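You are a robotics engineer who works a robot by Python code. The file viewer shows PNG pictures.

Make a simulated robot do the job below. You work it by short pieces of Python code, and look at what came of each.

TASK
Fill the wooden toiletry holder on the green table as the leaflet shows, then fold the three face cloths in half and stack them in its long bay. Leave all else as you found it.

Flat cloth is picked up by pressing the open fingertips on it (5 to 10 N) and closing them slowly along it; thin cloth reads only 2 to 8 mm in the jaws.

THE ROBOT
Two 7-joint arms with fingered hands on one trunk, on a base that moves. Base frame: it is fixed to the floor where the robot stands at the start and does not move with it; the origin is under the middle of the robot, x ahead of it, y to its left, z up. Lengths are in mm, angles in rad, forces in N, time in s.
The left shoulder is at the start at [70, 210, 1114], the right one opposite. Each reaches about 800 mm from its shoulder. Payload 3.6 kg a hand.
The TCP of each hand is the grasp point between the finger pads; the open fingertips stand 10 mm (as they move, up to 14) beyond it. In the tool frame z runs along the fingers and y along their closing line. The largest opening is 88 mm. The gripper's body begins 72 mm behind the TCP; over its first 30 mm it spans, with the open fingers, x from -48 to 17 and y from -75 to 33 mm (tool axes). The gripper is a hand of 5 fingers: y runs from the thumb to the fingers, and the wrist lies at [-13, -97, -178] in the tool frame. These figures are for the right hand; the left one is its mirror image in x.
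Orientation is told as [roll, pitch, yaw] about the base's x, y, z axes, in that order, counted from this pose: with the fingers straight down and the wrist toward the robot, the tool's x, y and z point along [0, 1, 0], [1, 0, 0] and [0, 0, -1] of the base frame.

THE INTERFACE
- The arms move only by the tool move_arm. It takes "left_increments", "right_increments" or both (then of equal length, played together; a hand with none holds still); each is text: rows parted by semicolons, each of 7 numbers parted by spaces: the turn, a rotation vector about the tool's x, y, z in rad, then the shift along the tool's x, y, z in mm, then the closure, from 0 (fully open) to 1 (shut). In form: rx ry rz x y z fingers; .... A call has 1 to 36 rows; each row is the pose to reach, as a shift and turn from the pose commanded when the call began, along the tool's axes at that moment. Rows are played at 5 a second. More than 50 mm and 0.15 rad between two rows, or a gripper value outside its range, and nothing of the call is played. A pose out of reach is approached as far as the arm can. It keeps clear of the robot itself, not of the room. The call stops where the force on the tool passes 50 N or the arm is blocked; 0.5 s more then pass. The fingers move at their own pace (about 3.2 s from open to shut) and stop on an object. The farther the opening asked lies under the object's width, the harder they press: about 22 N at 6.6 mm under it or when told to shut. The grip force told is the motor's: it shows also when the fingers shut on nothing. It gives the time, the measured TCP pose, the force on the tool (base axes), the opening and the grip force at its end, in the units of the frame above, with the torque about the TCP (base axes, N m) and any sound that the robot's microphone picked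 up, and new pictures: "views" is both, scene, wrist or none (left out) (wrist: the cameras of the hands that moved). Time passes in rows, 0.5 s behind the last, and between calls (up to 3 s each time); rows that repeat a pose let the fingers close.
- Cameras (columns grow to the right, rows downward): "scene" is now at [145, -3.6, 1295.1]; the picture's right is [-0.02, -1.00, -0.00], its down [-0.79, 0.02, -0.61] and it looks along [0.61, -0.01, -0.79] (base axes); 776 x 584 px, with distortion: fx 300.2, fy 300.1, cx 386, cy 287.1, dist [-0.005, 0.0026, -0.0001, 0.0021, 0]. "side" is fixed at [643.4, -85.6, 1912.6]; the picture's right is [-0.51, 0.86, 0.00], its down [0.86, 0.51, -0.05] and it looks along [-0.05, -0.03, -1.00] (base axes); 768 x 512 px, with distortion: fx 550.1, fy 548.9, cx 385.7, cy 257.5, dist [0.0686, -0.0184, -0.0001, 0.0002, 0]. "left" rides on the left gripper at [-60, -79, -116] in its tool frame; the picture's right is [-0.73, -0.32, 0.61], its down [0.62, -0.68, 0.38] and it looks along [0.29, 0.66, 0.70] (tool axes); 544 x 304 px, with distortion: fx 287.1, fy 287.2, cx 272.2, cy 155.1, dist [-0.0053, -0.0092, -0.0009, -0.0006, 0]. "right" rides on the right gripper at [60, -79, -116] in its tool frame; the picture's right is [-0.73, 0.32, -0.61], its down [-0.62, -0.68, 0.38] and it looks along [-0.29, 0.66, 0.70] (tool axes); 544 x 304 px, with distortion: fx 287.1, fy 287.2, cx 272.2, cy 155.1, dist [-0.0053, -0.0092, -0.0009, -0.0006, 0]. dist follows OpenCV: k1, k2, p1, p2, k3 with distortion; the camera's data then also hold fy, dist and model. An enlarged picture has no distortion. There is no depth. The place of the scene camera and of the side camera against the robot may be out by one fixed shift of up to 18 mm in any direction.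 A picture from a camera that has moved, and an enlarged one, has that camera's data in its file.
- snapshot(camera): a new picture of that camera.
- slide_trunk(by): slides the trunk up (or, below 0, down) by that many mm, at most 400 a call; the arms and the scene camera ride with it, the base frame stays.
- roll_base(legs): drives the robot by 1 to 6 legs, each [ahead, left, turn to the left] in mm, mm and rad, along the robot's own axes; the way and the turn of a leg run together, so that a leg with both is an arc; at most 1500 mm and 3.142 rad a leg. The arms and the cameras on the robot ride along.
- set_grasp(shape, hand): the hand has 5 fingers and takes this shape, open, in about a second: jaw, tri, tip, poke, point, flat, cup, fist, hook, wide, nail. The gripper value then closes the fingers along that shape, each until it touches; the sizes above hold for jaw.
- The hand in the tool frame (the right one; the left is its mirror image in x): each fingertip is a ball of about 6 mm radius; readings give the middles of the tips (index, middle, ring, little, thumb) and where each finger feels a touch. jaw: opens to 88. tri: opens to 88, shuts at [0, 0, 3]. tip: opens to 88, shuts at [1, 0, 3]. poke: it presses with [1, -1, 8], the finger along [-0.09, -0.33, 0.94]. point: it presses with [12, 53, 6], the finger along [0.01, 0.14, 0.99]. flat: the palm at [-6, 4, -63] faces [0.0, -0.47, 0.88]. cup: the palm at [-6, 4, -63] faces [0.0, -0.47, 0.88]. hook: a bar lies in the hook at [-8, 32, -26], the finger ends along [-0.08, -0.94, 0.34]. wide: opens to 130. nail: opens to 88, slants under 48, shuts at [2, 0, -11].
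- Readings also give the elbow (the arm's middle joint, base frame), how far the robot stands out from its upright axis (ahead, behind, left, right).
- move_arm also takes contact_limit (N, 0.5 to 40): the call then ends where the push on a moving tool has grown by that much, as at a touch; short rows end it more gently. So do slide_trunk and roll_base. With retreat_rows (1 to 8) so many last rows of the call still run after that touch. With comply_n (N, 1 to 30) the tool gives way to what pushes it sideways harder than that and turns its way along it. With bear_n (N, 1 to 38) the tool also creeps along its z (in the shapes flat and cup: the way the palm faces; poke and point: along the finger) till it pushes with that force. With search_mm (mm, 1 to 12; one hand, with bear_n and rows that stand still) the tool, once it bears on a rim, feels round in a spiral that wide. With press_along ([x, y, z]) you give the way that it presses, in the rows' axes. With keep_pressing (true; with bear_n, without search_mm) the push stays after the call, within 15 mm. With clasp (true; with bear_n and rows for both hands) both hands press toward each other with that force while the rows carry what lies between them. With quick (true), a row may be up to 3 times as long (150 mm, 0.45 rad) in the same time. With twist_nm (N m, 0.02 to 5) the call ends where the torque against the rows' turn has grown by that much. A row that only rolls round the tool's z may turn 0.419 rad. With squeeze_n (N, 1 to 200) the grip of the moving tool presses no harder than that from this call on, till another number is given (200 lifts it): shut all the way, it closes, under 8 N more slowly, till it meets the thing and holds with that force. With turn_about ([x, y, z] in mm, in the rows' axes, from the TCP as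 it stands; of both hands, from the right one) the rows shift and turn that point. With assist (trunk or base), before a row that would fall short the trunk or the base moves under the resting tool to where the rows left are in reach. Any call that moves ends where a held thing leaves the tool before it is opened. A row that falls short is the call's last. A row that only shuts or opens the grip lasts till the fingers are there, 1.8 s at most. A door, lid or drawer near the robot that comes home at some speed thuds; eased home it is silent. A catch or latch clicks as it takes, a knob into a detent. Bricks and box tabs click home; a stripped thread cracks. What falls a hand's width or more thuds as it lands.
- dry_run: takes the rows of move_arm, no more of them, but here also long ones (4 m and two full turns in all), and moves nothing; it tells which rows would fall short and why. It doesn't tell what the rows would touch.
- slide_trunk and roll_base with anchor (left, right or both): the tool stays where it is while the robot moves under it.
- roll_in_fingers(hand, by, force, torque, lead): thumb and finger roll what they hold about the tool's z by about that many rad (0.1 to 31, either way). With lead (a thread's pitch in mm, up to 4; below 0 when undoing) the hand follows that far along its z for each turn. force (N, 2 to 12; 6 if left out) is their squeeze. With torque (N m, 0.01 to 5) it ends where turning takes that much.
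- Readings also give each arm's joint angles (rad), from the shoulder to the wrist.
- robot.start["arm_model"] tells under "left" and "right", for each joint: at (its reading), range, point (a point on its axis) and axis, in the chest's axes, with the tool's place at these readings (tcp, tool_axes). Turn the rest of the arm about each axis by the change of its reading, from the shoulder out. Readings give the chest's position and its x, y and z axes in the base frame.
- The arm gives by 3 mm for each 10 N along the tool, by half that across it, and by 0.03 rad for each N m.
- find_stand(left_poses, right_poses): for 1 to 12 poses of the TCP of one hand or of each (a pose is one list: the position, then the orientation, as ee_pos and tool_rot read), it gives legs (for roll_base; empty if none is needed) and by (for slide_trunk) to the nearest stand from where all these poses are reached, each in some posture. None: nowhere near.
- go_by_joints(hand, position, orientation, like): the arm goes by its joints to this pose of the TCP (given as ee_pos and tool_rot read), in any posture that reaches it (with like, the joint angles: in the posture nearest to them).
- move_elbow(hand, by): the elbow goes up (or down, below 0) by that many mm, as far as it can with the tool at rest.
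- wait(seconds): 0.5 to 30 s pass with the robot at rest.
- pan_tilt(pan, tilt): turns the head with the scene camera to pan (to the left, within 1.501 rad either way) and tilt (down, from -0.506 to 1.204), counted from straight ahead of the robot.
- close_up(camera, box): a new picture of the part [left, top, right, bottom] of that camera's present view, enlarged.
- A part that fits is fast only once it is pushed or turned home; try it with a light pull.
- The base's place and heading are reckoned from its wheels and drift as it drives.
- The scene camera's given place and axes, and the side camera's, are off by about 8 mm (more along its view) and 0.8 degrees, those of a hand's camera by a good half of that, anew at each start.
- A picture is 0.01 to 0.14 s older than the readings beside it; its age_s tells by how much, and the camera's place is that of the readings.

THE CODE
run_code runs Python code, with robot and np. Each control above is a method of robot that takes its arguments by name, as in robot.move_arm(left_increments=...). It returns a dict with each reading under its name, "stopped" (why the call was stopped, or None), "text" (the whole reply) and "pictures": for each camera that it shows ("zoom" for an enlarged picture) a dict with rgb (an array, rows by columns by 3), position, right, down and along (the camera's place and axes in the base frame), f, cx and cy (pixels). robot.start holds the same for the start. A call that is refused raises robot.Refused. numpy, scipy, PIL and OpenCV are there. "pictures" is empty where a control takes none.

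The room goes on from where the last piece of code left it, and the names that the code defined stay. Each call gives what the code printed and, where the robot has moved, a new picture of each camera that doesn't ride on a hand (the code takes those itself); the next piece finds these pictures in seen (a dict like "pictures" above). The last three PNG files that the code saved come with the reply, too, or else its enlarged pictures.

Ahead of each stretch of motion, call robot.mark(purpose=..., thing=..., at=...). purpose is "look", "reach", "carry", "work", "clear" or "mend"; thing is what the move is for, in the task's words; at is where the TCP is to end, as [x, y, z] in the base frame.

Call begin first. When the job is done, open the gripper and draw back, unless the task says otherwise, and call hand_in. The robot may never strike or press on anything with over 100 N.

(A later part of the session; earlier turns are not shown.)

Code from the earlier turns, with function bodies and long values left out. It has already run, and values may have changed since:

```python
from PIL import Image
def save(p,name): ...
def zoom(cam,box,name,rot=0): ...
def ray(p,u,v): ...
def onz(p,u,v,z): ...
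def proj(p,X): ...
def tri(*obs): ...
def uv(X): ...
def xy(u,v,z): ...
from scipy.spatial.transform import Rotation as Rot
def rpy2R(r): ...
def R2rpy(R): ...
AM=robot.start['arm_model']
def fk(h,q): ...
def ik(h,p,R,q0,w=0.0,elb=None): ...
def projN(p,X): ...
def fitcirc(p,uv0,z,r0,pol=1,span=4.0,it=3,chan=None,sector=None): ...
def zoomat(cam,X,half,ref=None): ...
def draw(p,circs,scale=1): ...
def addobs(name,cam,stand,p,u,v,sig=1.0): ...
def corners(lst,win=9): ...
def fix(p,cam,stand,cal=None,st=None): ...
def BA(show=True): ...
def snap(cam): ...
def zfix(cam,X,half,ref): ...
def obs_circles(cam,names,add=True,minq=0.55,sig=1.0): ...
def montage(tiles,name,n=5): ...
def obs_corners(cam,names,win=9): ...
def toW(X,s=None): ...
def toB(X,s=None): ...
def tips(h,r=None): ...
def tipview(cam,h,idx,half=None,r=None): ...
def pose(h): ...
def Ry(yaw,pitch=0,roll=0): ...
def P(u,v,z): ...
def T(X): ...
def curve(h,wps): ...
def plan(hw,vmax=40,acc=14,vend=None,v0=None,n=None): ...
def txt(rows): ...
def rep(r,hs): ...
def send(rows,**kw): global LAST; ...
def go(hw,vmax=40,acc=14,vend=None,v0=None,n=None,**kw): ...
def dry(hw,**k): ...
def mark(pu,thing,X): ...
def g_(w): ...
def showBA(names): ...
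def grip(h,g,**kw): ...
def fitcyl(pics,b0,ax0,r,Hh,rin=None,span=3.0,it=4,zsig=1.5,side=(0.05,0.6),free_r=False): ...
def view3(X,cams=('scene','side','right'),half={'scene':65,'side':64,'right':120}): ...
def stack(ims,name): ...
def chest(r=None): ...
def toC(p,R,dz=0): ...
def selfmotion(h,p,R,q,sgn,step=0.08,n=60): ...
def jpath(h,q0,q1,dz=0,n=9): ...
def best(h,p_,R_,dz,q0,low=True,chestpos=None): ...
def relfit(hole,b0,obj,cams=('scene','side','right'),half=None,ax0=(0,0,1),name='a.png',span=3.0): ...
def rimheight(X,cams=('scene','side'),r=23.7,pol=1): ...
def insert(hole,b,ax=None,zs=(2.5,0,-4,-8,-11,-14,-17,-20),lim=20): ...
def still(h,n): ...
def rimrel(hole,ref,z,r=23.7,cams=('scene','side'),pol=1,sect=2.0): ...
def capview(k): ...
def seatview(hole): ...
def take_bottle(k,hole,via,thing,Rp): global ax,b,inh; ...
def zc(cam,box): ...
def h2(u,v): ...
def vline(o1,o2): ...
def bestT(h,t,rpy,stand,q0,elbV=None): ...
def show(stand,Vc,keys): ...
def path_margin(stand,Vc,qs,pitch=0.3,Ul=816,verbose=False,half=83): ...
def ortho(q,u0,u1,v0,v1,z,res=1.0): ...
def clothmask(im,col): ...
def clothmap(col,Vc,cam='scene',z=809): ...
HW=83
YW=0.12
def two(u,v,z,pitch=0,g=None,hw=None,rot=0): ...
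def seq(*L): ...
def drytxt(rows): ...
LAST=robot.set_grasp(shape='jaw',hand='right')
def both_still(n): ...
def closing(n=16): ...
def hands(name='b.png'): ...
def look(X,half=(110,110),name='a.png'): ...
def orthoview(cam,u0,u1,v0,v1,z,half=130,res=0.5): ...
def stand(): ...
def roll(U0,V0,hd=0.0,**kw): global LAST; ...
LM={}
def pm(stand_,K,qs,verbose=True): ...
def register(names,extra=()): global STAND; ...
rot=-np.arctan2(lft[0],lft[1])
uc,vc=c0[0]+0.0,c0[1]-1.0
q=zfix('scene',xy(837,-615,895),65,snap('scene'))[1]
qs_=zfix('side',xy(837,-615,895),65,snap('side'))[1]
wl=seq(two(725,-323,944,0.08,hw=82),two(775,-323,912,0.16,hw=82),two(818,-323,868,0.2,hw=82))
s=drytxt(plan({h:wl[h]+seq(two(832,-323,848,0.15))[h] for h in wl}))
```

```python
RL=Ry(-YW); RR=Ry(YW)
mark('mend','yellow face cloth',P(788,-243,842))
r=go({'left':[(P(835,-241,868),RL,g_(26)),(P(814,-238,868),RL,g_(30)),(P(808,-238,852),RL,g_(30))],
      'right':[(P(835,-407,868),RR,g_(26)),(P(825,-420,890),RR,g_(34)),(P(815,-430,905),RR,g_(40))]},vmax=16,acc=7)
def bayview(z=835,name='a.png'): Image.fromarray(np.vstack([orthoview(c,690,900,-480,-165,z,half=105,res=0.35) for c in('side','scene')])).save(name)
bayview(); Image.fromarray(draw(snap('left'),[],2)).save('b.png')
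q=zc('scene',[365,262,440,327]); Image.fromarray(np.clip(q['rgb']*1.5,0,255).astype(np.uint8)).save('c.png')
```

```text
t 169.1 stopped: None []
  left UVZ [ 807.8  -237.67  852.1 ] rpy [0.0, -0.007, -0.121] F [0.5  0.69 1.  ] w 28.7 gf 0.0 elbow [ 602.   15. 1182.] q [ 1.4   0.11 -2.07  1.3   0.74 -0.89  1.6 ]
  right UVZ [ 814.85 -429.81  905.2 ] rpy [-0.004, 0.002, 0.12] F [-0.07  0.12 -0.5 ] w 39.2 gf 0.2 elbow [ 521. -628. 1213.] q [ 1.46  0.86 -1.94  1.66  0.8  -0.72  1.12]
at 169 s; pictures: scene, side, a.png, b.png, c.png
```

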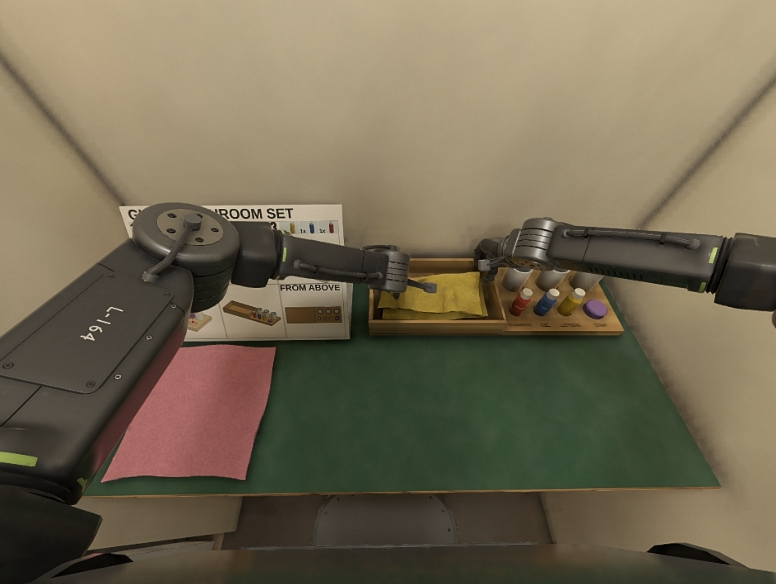

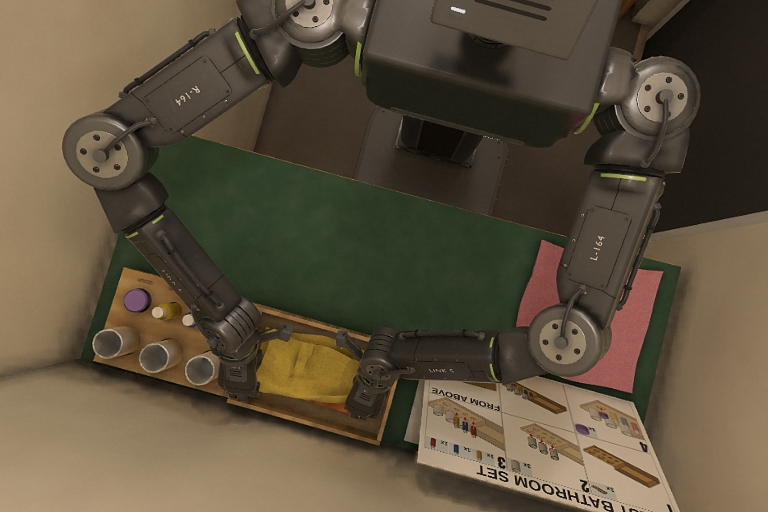

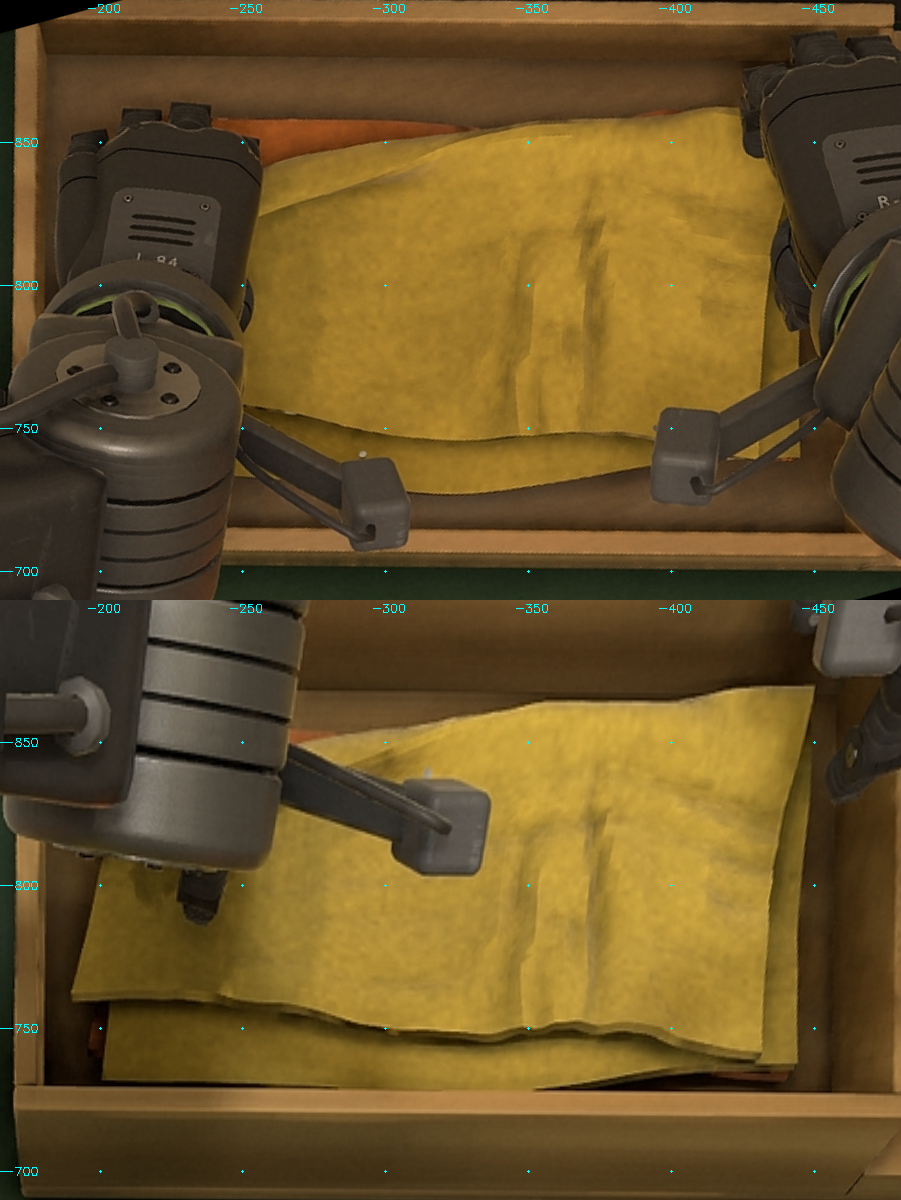

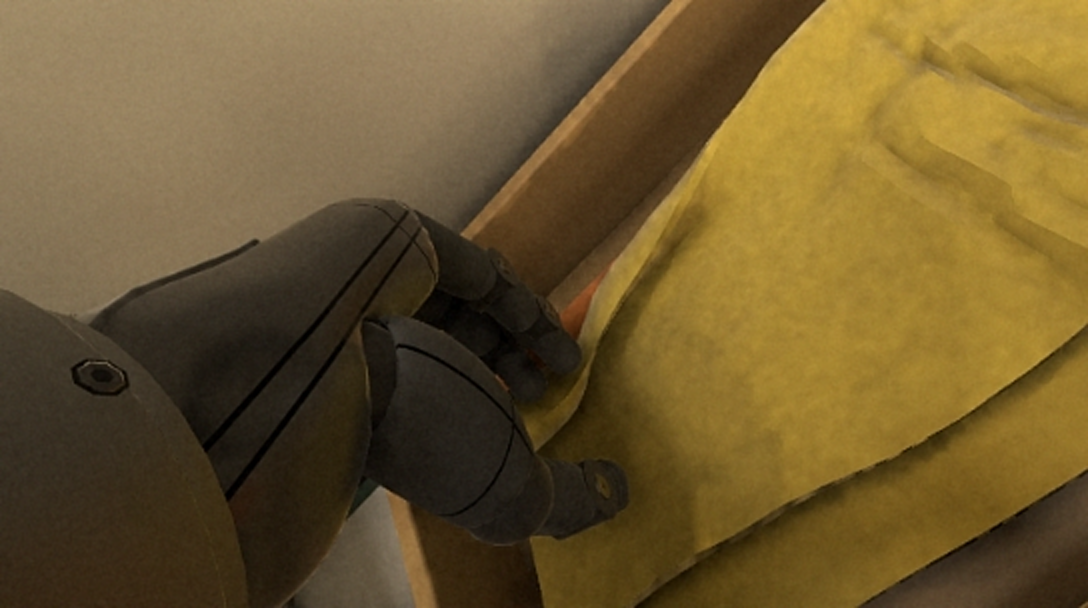

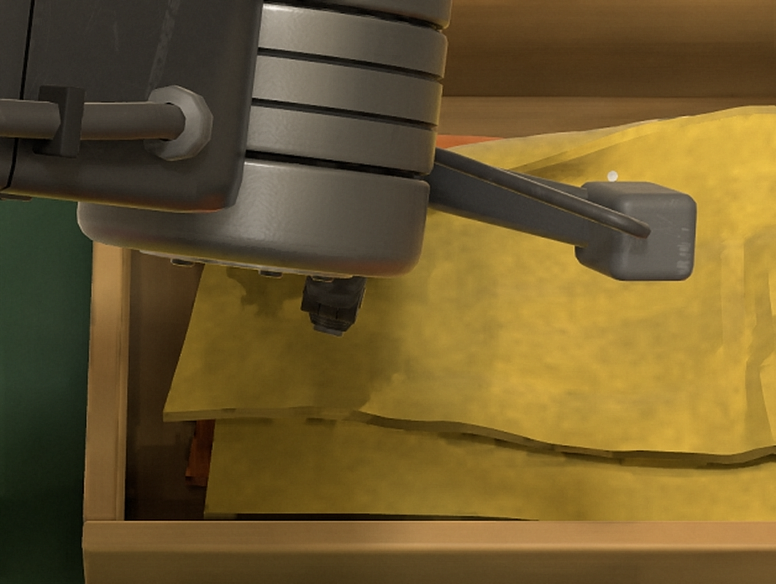

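```python
def thumb_pose(u,v,zc_,pitch,w):
    R_=Ry(-YW,pitch); return (P(u,v,zc_)-R_@np.array([0,-(w/2+6),2.5]),R_,g_(w))
r=go({'left':[thumb_pose(790,-236,848,-0.2,36),thumb_pose(790,-236,844,-0.42,44),thumb_pose(789,-236,837,-0.45,44)]},vmax=22,acc=8)
print(T(tips('left')[4]),T(tips('left')[1]))
Image.fromarray(draw(snap('left'),[],2)).save('b.png')
r=go({'left':[thumb_pose(776,-240,837,-0.45,44)]},vmax=5,acc=5)
print(T(tips('left')[4]))
bayview(); Image.fromarray(draw(snap('left'),[],2)).save('c.png')
```

```text
t 171.6 stopped: None []
  left UVZ [ 812.67 -238.79  851.2 ] rpy [0.002, -0.445, -0.123] F [0.37 1.35 2.7 ] w 43.8 gf 0.1 elbow [ 584.   34. 1127.] q [ 1.21  0.17 -2.02  1.42 -0.02 -1.11  1.97]
[ 788.04 -235.13  837.67] [ 839.51 -231.94  860.53]
t 172.5 stopped: None []
  left UVZ [ 800.31 -242.67  852.  ] rpy [-0.007, -0.454, -0.118] F [0.63 1.9  1.8 ] w 43.8 gf 0.0 elbow [ 583.   35. 1124.] q [ 1.2   0.18 -2.02  1.46 -0.04 -1.16  1.97]
[ 775.78 -239.16  838.24]
at 173 s; pictures: scene, side, b.png, a.png, c.png
```

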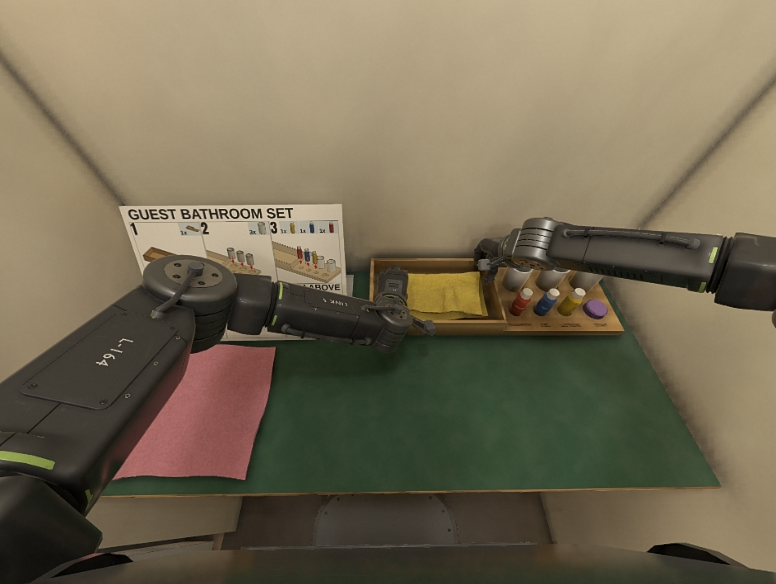

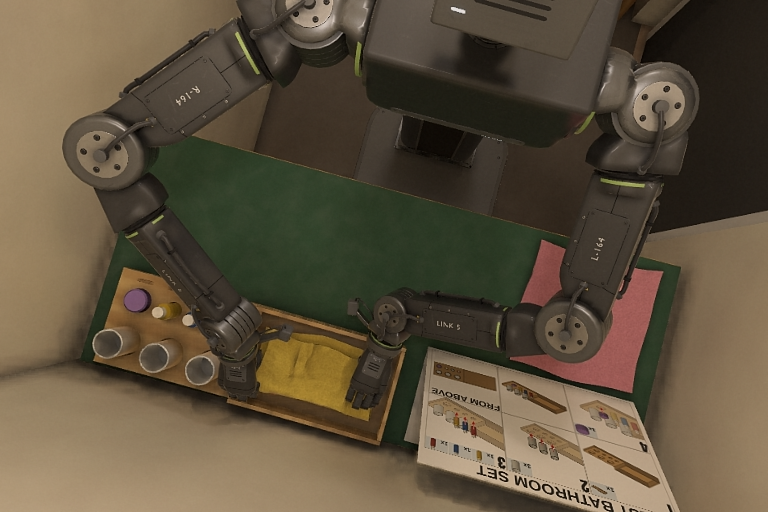

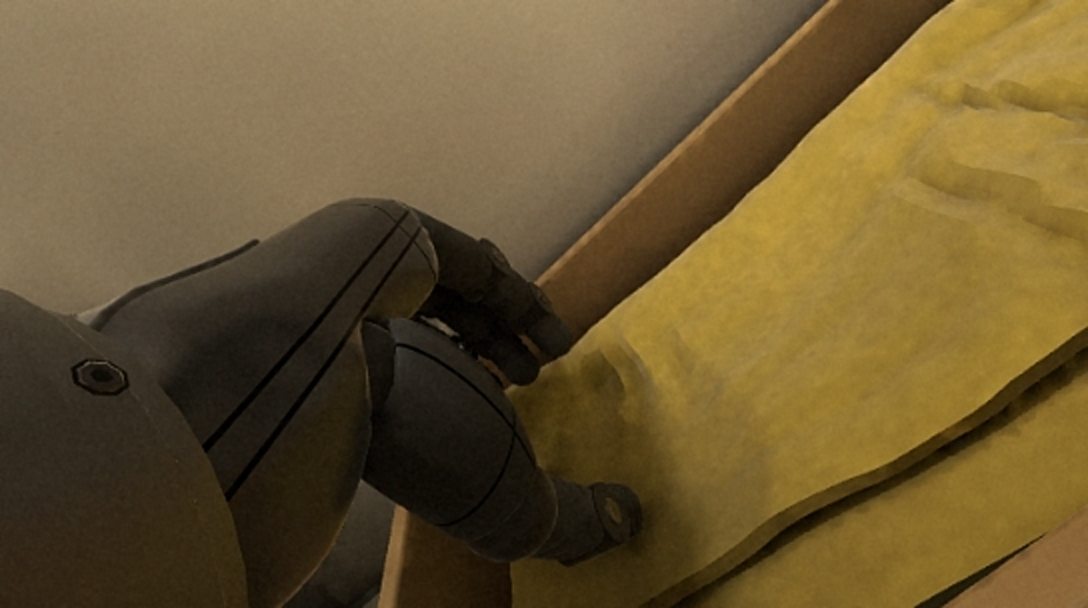

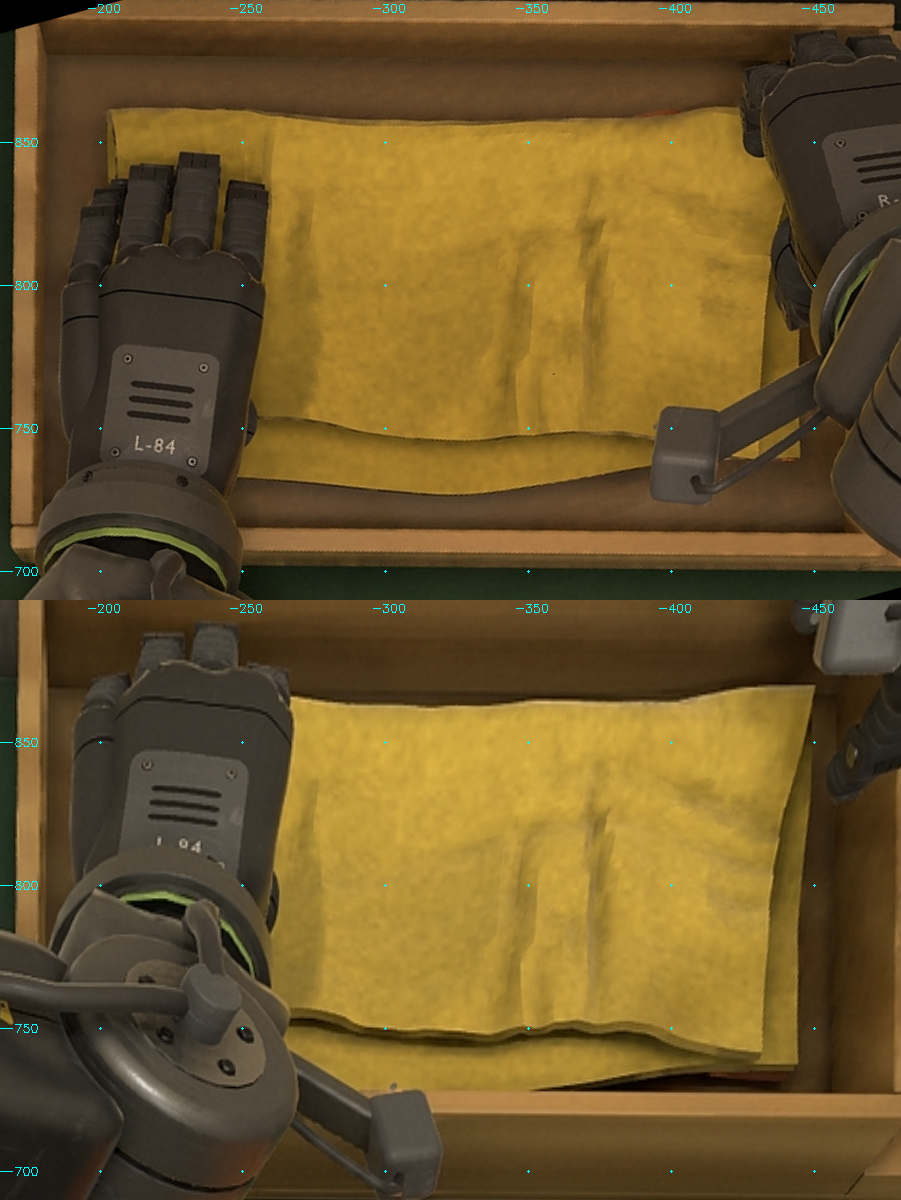

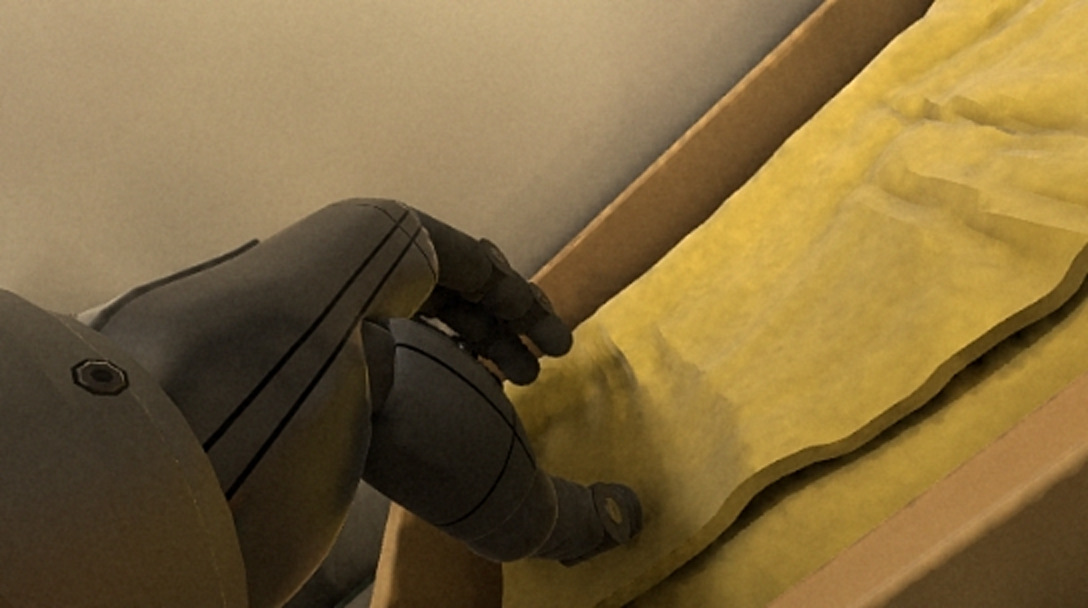

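```python
r=go({'left':[thumb_pose(776,-240,834.5,-0.45,44),thumb_pose(763,-243,834.5,-0.45,44)]},vmax=4,acc=5)
print(T(tips('left')[4]))
bayview(); Image.fromarray(draw(snap('left'),[],2)).save('c.png')
```

```text
t 174.0 stopped: None []
  left UVZ [ 786.96 -246.39  849.  ] rpy [0.003, -0.452, -0.114] F [0.99 1.7  1.6 ] w 43.8 gf 0.1 elbow [ 580.   33. 1119.] q [ 1.18  0.17 -2.01  1.49 -0.04 -1.21  1.97]
[ 762.68 -243.89  834.48]
at 174 s; pictures: scene, side, a.png, c.png
```

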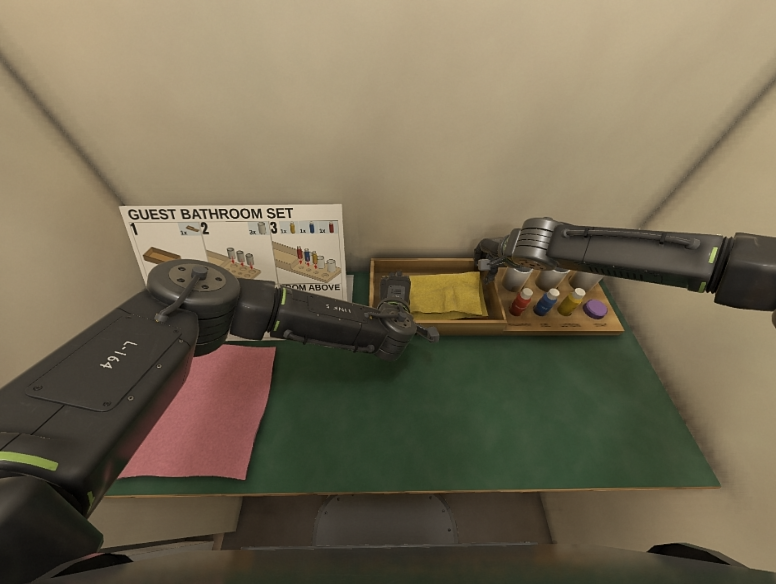

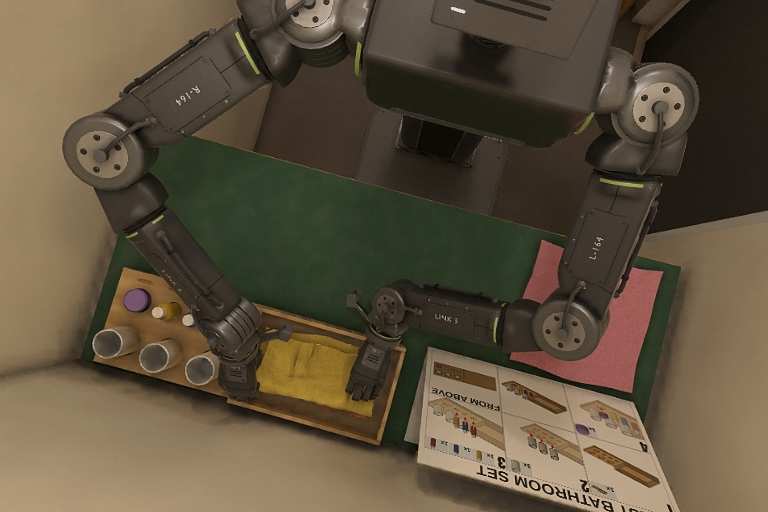

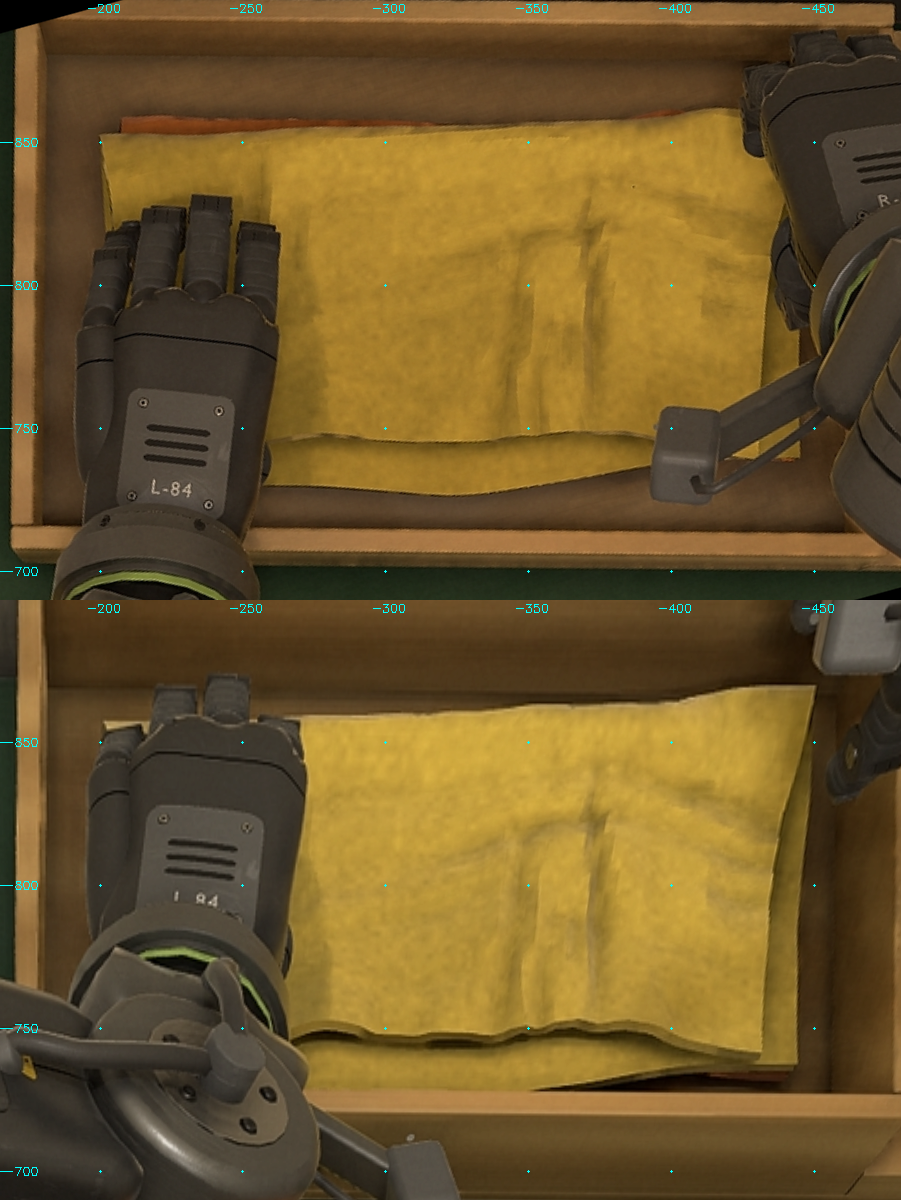

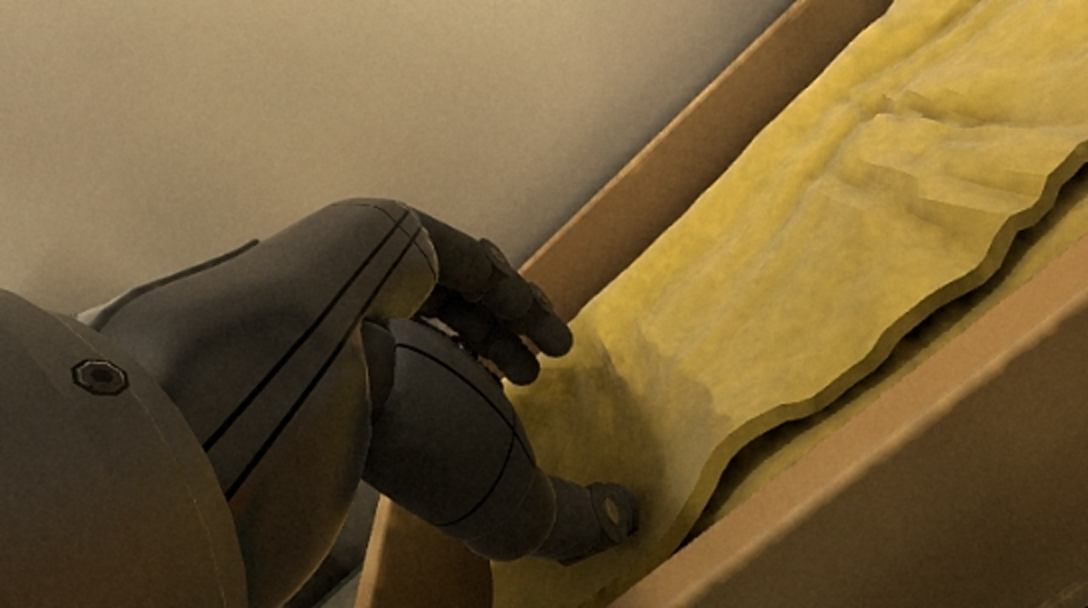

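```python
r=go({'left':[thumb_pose(754,-245,834.0,-0.45,44)]},vmax=4,acc=5,contact_limit=5)
mark('clear','yellow face cloth',P(780,-215,925))
r=go({'left':[thumb_pose(756,-245,850,-0.42,44),(P(785,-235,895),Ry(-YW,-0.2),g_(54)),(P(775,-200,930),RL,g_(62))],
      'right':[(P(813,-428,908),RR,g_(42)),(P(800,-405,920),RR,g_(54)),(P(775,-366,930),RR,g_(62))]},vmax=28,acc=8)
bayview()
```

```text
t 175.1 stopped: None []
  left UVZ [ 777.83 -247.94  848.5 ] rpy [0.005, -0.452, -0.123] F [0.98 1.29 2.  ] w 43.8 gf 0.1 elbow [ 579.   34. 1117.] q [ 1.17  0.17 -2.02  1.52 -0.06 -1.23  1.97]
t 177.4 stopped: None []
  left UVZ [ 775.02 -199.38  929.6 ] rpy [-0.005, 0.005, -0.119] F [ 0.08  0.29 -0.9 ] w 60.9 gf 0.0 elbow [ 596.   90. 1207.] q [ 1.46  0.36 -1.88  1.69  0.73 -1.11  1.52]
  right UVZ [ 774.28 -365.76  930.4 ] rpy [0.005, 0.0, 0.12] F [-0.37 -0.21 -0.6 ] w 61.2 gf 0.0 elbow [ 528. -620. 1214.] q [ 1.46  0.83 -1.88  1.88  0.7  -0.94  1.31]
at 177 s; pictures: scene, side, a.png
```

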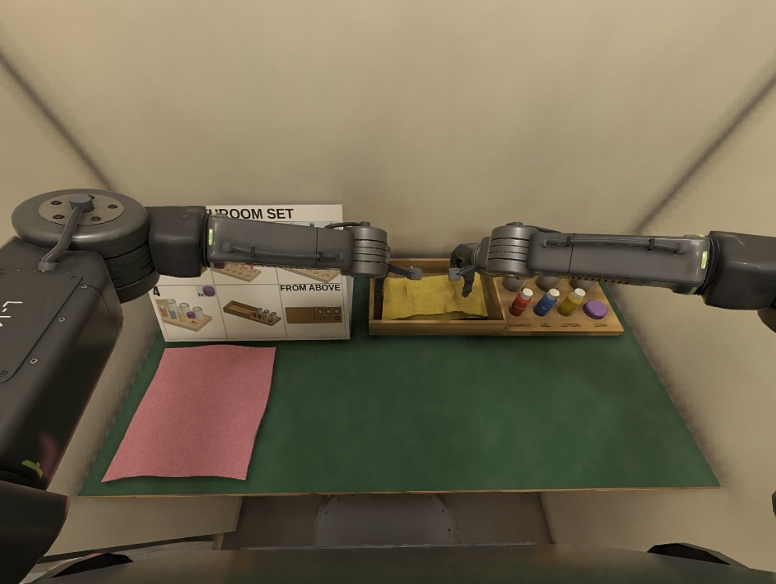

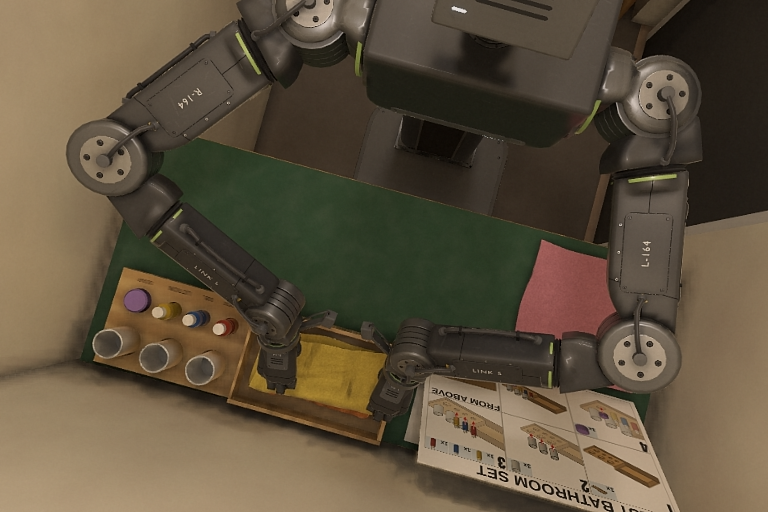

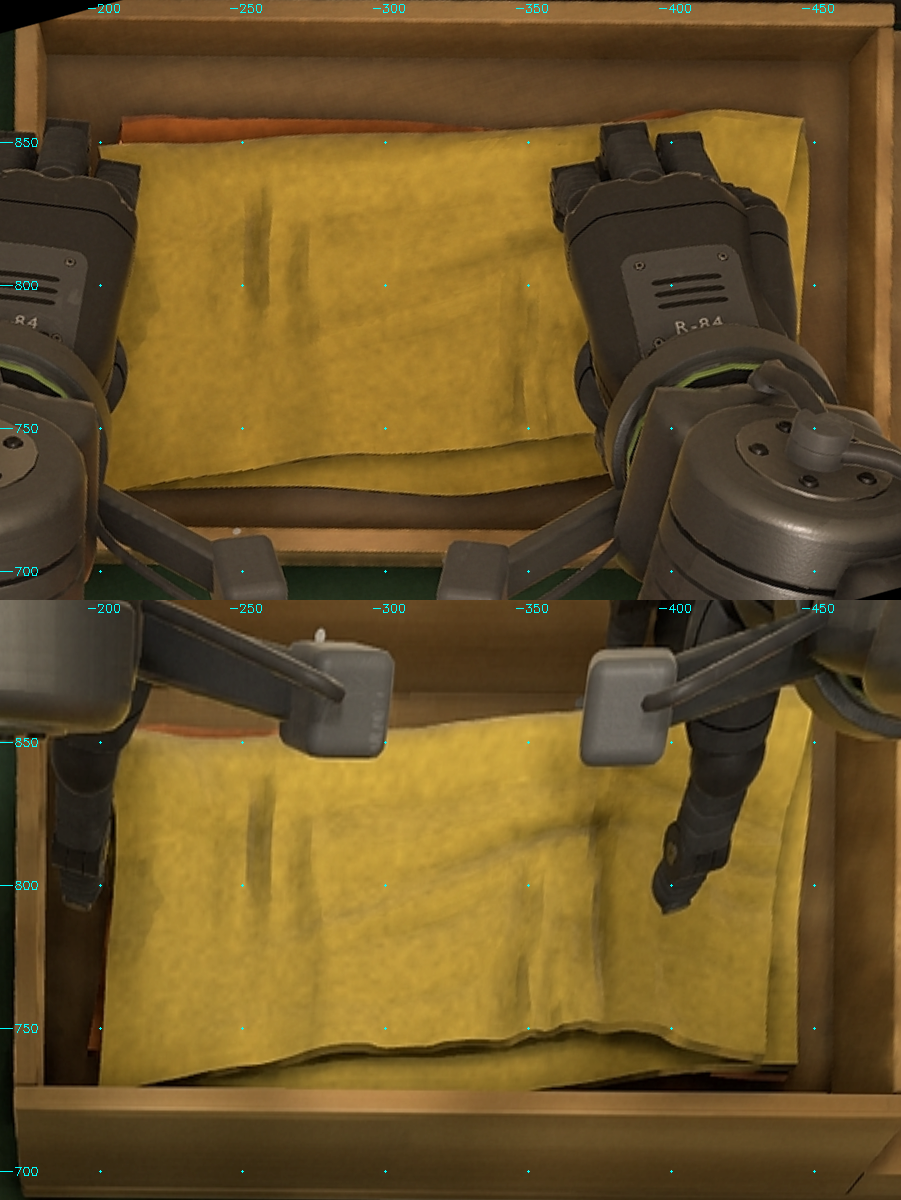

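```python
def sm_list(h,t,rpy,stand_,q0):
    A=Rot.from_euler('z',stand_[3]).as_matrix(); c=np.array(stand_[:3],float); pc=A.T@(np.array(t,float)-c); Rc=A.T@rpy2R(rpy)
    q=bestT(h,t,rpy,stand_,q0)[0]; lo,hi=np.array(AM[h]['range']).T
    S=selfmotion(h,pc,Rc,q,-1,0.25,22)[::-1]+selfmotion(h,pc,Rc,q,1,0.25,22)[1:]
    for qq,e in S:
        m=np.minimum(qq-lo,hi-qq); print('    ',(c+A@e).round(),qq.round(2),f'm{m.min():.2f}j{m.argmin()+1}')
qs={h:np.array(LAST[h+'_joint angles']) for h in('left','right')}
for st in[(70,-70,1248,0),(70,-130,1248,0.3),(70,-190,1248,0.5)]:
    print(st)
    for z in(812,940):
        q,e,m,j,el=bestT('right',(551,78,z),(0,0,0.12),st,qs['right']); print('  right',z,f'e{e:.0f} m{m:.2f}j{j}',q,el.round())
    sm_list('left',(551,244,812),(0,0,-0.08),st,qs['left'])
```

```text
(70, -70, 1248, 0)
  right 812 e0 m0.25j2 [ 1.13 -0.15 -1.92  1.19  0.54 -1.13  1.66] [ 405. -206. 1113.]
  right 940 e0 m0.24j2 [ 1.64 -0.16 -2.07  1.49  0.96 -1.13  1.83] [ 437. -204. 1254.]
     [260.  47. 982.] [ 0.37 -0.39  0.88  1.75  0.01 -1.32 -1.01] m0.02j2
     [238.  70. 966.] [ 0.27 -0.3   0.74  1.75  0.08 -1.32 -0.87] m0.10j6
     [218.  98. 954.] [ 0.18 -0.2   0.6   1.75  0.15 -1.3  -0.73] m0.11j6
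     [199. 130. 946.] [ 0.11 -0.08  0.47  1.75  0.22 -1.27 -0.58] m0.14j6
     [184. 166. 944.] [ 0.06  0.05  0.35  1.75  0.29 -1.24 -0.44] m0.18j6
     [172. 204. 948.] [ 0.02  0.18  0.23  1.75  0.35 -1.19 -0.29] m0.22j6
     [166. 241. 958.] [-0.01  0.32  0.11  1.75  0.41 -1.13 -0.14] m0.28j6
     [164. 278. 973.] [-0.01  0.46 -0.01  1.75  0.46 -1.07  0.01] m0.34j6
     [167. 311. 992.] [-0.    0.6  -0.14  1.75  0.5  -1.01  0.16] m0.41j6
     [ 174.  339. 1014.] [ 0.03  0.72 -0.27  1.75  0.52 -0.94  0.3 ] m0.47j6
     [ 184.  362. 1037.] [ 0.09  0.84 -0.42  1.75  0.54 -0.88  0.44] m0.54j6
     [ 195.  379. 1060.] [ 0.17  0.93 -0.58  1.75  0.54 -0.82  0.57] m0.60j6
     [ 207.  391. 1080.] [ 0.27  1.01 -0.75  1.75  0.53 -0.77  0.69] m0.65j6
     [ 219.  398. 1098.] [ 0.39  1.06 -0.92  1.75  0.52 -0.72  0.8 ] m0.69j6
     [ 230.  404. 1114.] [ 0.52  1.1  -1.1   1.75  0.5  -0.69  0.9 ] m0.73j6
     [ 241.  407. 1129.] [ 0.66  1.13 -1.28  1.75  0.48 -0.65  1.  ] m0.76j6
     [ 251.  408. 1142.] [ 0.8   1.14 -1.46  1.75  0.45 -0.63  1.09] m0.76j4
     [ 261.  408. 1155.] [ 0.94  1.14 -1.64  1.75  0.42 -0.6   1.19] m0.76j4
     [ 272.  407. 1168.] [ 1.08  1.13 -1.81  1.75  0.39 -0.58  1.29] m0.75j3
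     [ 283.  405. 1180.] [ 1.21  1.11 -1.99  1.75  0.34 -0.55  1.4 ] m0.58j3
     [ 295.  401. 1193.] [ 1.33  1.08 -2.15  1.75  0.29 -0.53  1.53] m0.41j3
     [ 308.  395. 1206.] [ 1.44  1.04 -2.31  1.75  0.23 -0.51  1.66] m0.26j3
     [ 322.  387. 1219.] [ 1.54  0.99 -2.45  1.75  0.15 -0.5   1.82] m0.11j3
(70, -130, 1248, 0.3)
  right 812 e0 m0.30j6 [ 1.32 -0.05 -2.14  1.27  0.74 -1.12  1.98] [ 464. -186. 1157.]
  right 940 e0 m0.30j6 [ 1.75 -0.04 -2.21  1.56  1.07 -1.12  2.04] [ 476. -185. 1286.]
     [ 261.   46. 1009.] [ 0.54 -0.39  0.76  1.41 -0.08 -1.24 -1.07] m0.01j2
     [243.  63. 993.] [ 0.46 -0.31  0.6   1.41  0.01 -1.25 -0.95] m0.09j2
     [225.  85. 980.] [ 0.4  -0.21  0.44  1.41  0.11 -1.24 -0.82] m0.17j6
     [208. 110. 972.] [ 0.36 -0.1   0.29  1.41  0.2  -1.22 -0.7 ] m0.19j6
     [192. 138. 968.] [ 0.33  0.01  0.15  1.41  0.3  -1.19 -0.57] m0.22j6
     [180. 168. 969.] [ 0.33  0.13  0.    1.41  0.39 -1.15 -0.44] m0.27j6
     [171. 198. 976.] [ 0.33  0.25 -0.15  1.41  0.47 -1.09 -0.31] m0.32j6
     [165. 227. 987.] [ 0.36  0.37 -0.3   1.41  0.55 -1.03 -0.19] m0.38j6
     [ 163.  254. 1002.] [ 0.41  0.47 -0.46  1.41  0.63 -0.97 -0.07] m0.45j6
     [ 165.  278. 1020.] [ 0.47  0.57 -0.62  1.41  0.69 -0.9   0.04] m0.52j6
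     [ 169.  297. 1040.] [ 0.55  0.64 -0.8   1.41  0.74 -0.83  0.15] m0.59j6
     [ 175.  313. 1060.] [ 0.65  0.71 -0.97  1.41  0.78 -0.76  0.25] m0.66j6
     [ 184.  325. 1080.] [ 0.76  0.75 -1.16  1.41  0.81 -0.69  0.35] m0.73j6
     [ 193.  333. 1099.] [ 0.87  0.78 -1.34  1.41  0.83 -0.62  0.45] m0.79j6
     [ 203.  339. 1118.] [ 0.98  0.79 -1.52  1.41  0.85 -0.56  0.56] m0.86j6
     [ 215.  342. 1137.] [ 1.1   0.79 -1.7   1.41  0.84 -0.49  0.67] m0.86j3
     [ 226.  342. 1155.] [ 1.21  0.77 -1.88  1.41  0.83 -0.43  0.79] m0.69j3
     [ 239.  340. 1171.] [ 1.3   0.74 -2.04  1.41  0.79 -0.37  0.94] m0.53j3
     [ 250.  336. 1186.] [ 1.39  0.7  -2.18  1.41  0.72 -0.32  1.1 ] m0.39j3
     [ 261.  330. 1198.] [ 1.45  0.66 -2.3   1.41  0.63 -0.28  1.27] m0.27j3
     [ 271.  325. 1208.] [ 1.5   0.62 -2.39  1.41  0.51 -0.25  1.46] m0.17j3
     [ 279.  319. 1217.] [ 1.54  0.59 -2.47  1.41  0.38 -0.23  1.65] m0.09j3
     [ 286.  313. 1223.] [ 1.57  0.56 -2.54  1.41  0.25 -0.21  1.84] m0.03j3
(70, -190, 1248, 0.5)
  right 812 e0 m0.29j6 [ 1.35  0.   -2.18  1.22  0.83 -1.12  2.06] [ 478. -179. 1165.]
  right 940 e0 m0.28j6 [ 1.76  0.02 -2.26  1.52  1.14 -1.14  2.1 ] [ 490. -181. 1289.]
     [ 267.   50. 1055.] [ 0.79 -0.39  0.9   1.   -0.22 -1.11 -1.19] m0.01j2
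     [ 254.   59. 1041.] [ 0.72 -0.33  0.72  1.   -0.1  -1.13 -1.1 ] m0.07j2
     [ 240.   70. 1029.] [ 0.67 -0.26  0.54  1.    0.01 -1.13 -1.  ] m0.14j2
     [ 227.   84. 1019.] [ 0.63 -0.18  0.37  1.    0.13 -1.12 -0.9 ] m0.22j2
     [ 214.  101. 1013.] [ 0.61 -0.1   0.2   1.    0.25 -1.11 -0.79] m0.30j2
     [ 202.  120. 1011.] [ 0.6  -0.01  0.03  1.    0.37 -1.08 -0.69] m0.34j6
     [ 191.  141. 1012.] [ 0.6   0.08 -0.14  1.    0.49 -1.04 -0.6 ] m0.38j6
     [ 183.  161. 1017.] [ 0.62  0.17 -0.31  1.    0.61 -0.99 -0.5 ] m0.43j6
     [ 177.  181. 1026.] [ 0.66  0.25 -0.49  1.    0.72 -0.93 -0.41] m0.48j6
     [ 174.  199. 1037.] [ 0.71  0.32 -0.67  1.    0.83 -0.87 -0.33] m0.55j6
     [ 174.  215. 1051.] [ 0.77  0.38 -0.85  1.    0.93 -0.8  -0.25] m0.62j6
     [ 175.  229. 1066.] [ 0.84  0.43 -1.03  1.    1.04 -0.73 -0.18] m0.69j6
     [ 179.  240. 1083.] [ 0.92  0.47 -1.22  1.    1.14 -0.65 -0.12] m0.76j6
     [ 185.  248. 1100.] [ 1.01  0.49 -1.41  1.    1.24 -0.57 -0.07] m0.84j6
     [ 192.  254. 1117.] [ 1.09  0.49 -1.59  1.    1.35 -0.5  -0.02] m0.89j2
     [ 201.  256. 1134.] [ 1.18  0.48 -1.78  1.    1.47 -0.42  0.  ] m0.79j3
     [ 211.  256. 1150.] [ 1.26  0.46 -1.96  1.    1.6  -0.34  0.01] m0.61j3
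     [ 221.  254. 1164.] [ 1.33  0.43 -2.12  1.    1.75 -0.27 -0.01] m0.45j3
     [ 229.  250. 1175.] [ 1.38  0.4  -2.25  1.    1.92 -0.21 -0.08] m0.32j3
     [ 236.  246. 1183.] [ 1.42  0.37 -2.34  1.    2.11 -0.17 -0.19] m0.22j3
     [ 241.  242. 1188.] [ 1.44  0.34 -2.41  1.    2.3  -0.14 -0.32] m0.15j3
     [ 245.  239. 1192.] [ 1.46  0.33 -2.46  1.    2.49 -0.12 -0.47] m0.10j3
     [ 249.  237. 1195.] [ 1.47  0.31 -2.51  1.    2.68 -0.11 -0.62] m0.06j3
at 177 s; pictures: none, as the robot has not moved
```

```python
mark('reach','pink face cloth',P(551,161-HW,815))
s=stand(); print(s)
d=np.array([75-(s[0]-120),-192-s[1],0]); a=Rot.from_euler('z',-0.25).apply(d)*(0.25/np.sin(0.25))
LAST=robot.roll_base(legs=[[-120.0,0.0,0.0],[float(a[0]),float(a[1]),0.5]]); rep(LAST,['left','right']); print(stand(),LAST['stands out'])
bayview()
C,t=obs_corners('scene',['p_nl','p_nr','p_fl','p_fr']); montage(t,'b.png',4)
```

```text
[ 231.33 -202.42 1248.5     0.  ]
t 180.3 stopped: None []
  left UVZ [545.16  79.18 929.  ] rpy [-0.005, 0.007, 0.399] F [-0.44 -0.09  0.1 ] w 60.9 gf 0.0 elbow [ 245.  242. 1207.] q [ 1.46  0.36 -1.88  1.69  0.73 -1.11  1.52]
  right UVZ [626.9  -66.07 929.9 ] rpy [0.007, 0.002, 0.638] F [-0.54  0.67 -0.3 ] w 61.2 gf 0.0 elbow [ 537. -408. 1214.] q [ 1.46  0.83 -1.88  1.88  0.7  -0.94  1.31]
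[  77.29 -192.19 1248.5     0.52] [610.0, 270.0, 360.0, 490.0]
at 180 s; pictures: scene, side, a.png, b.png
```

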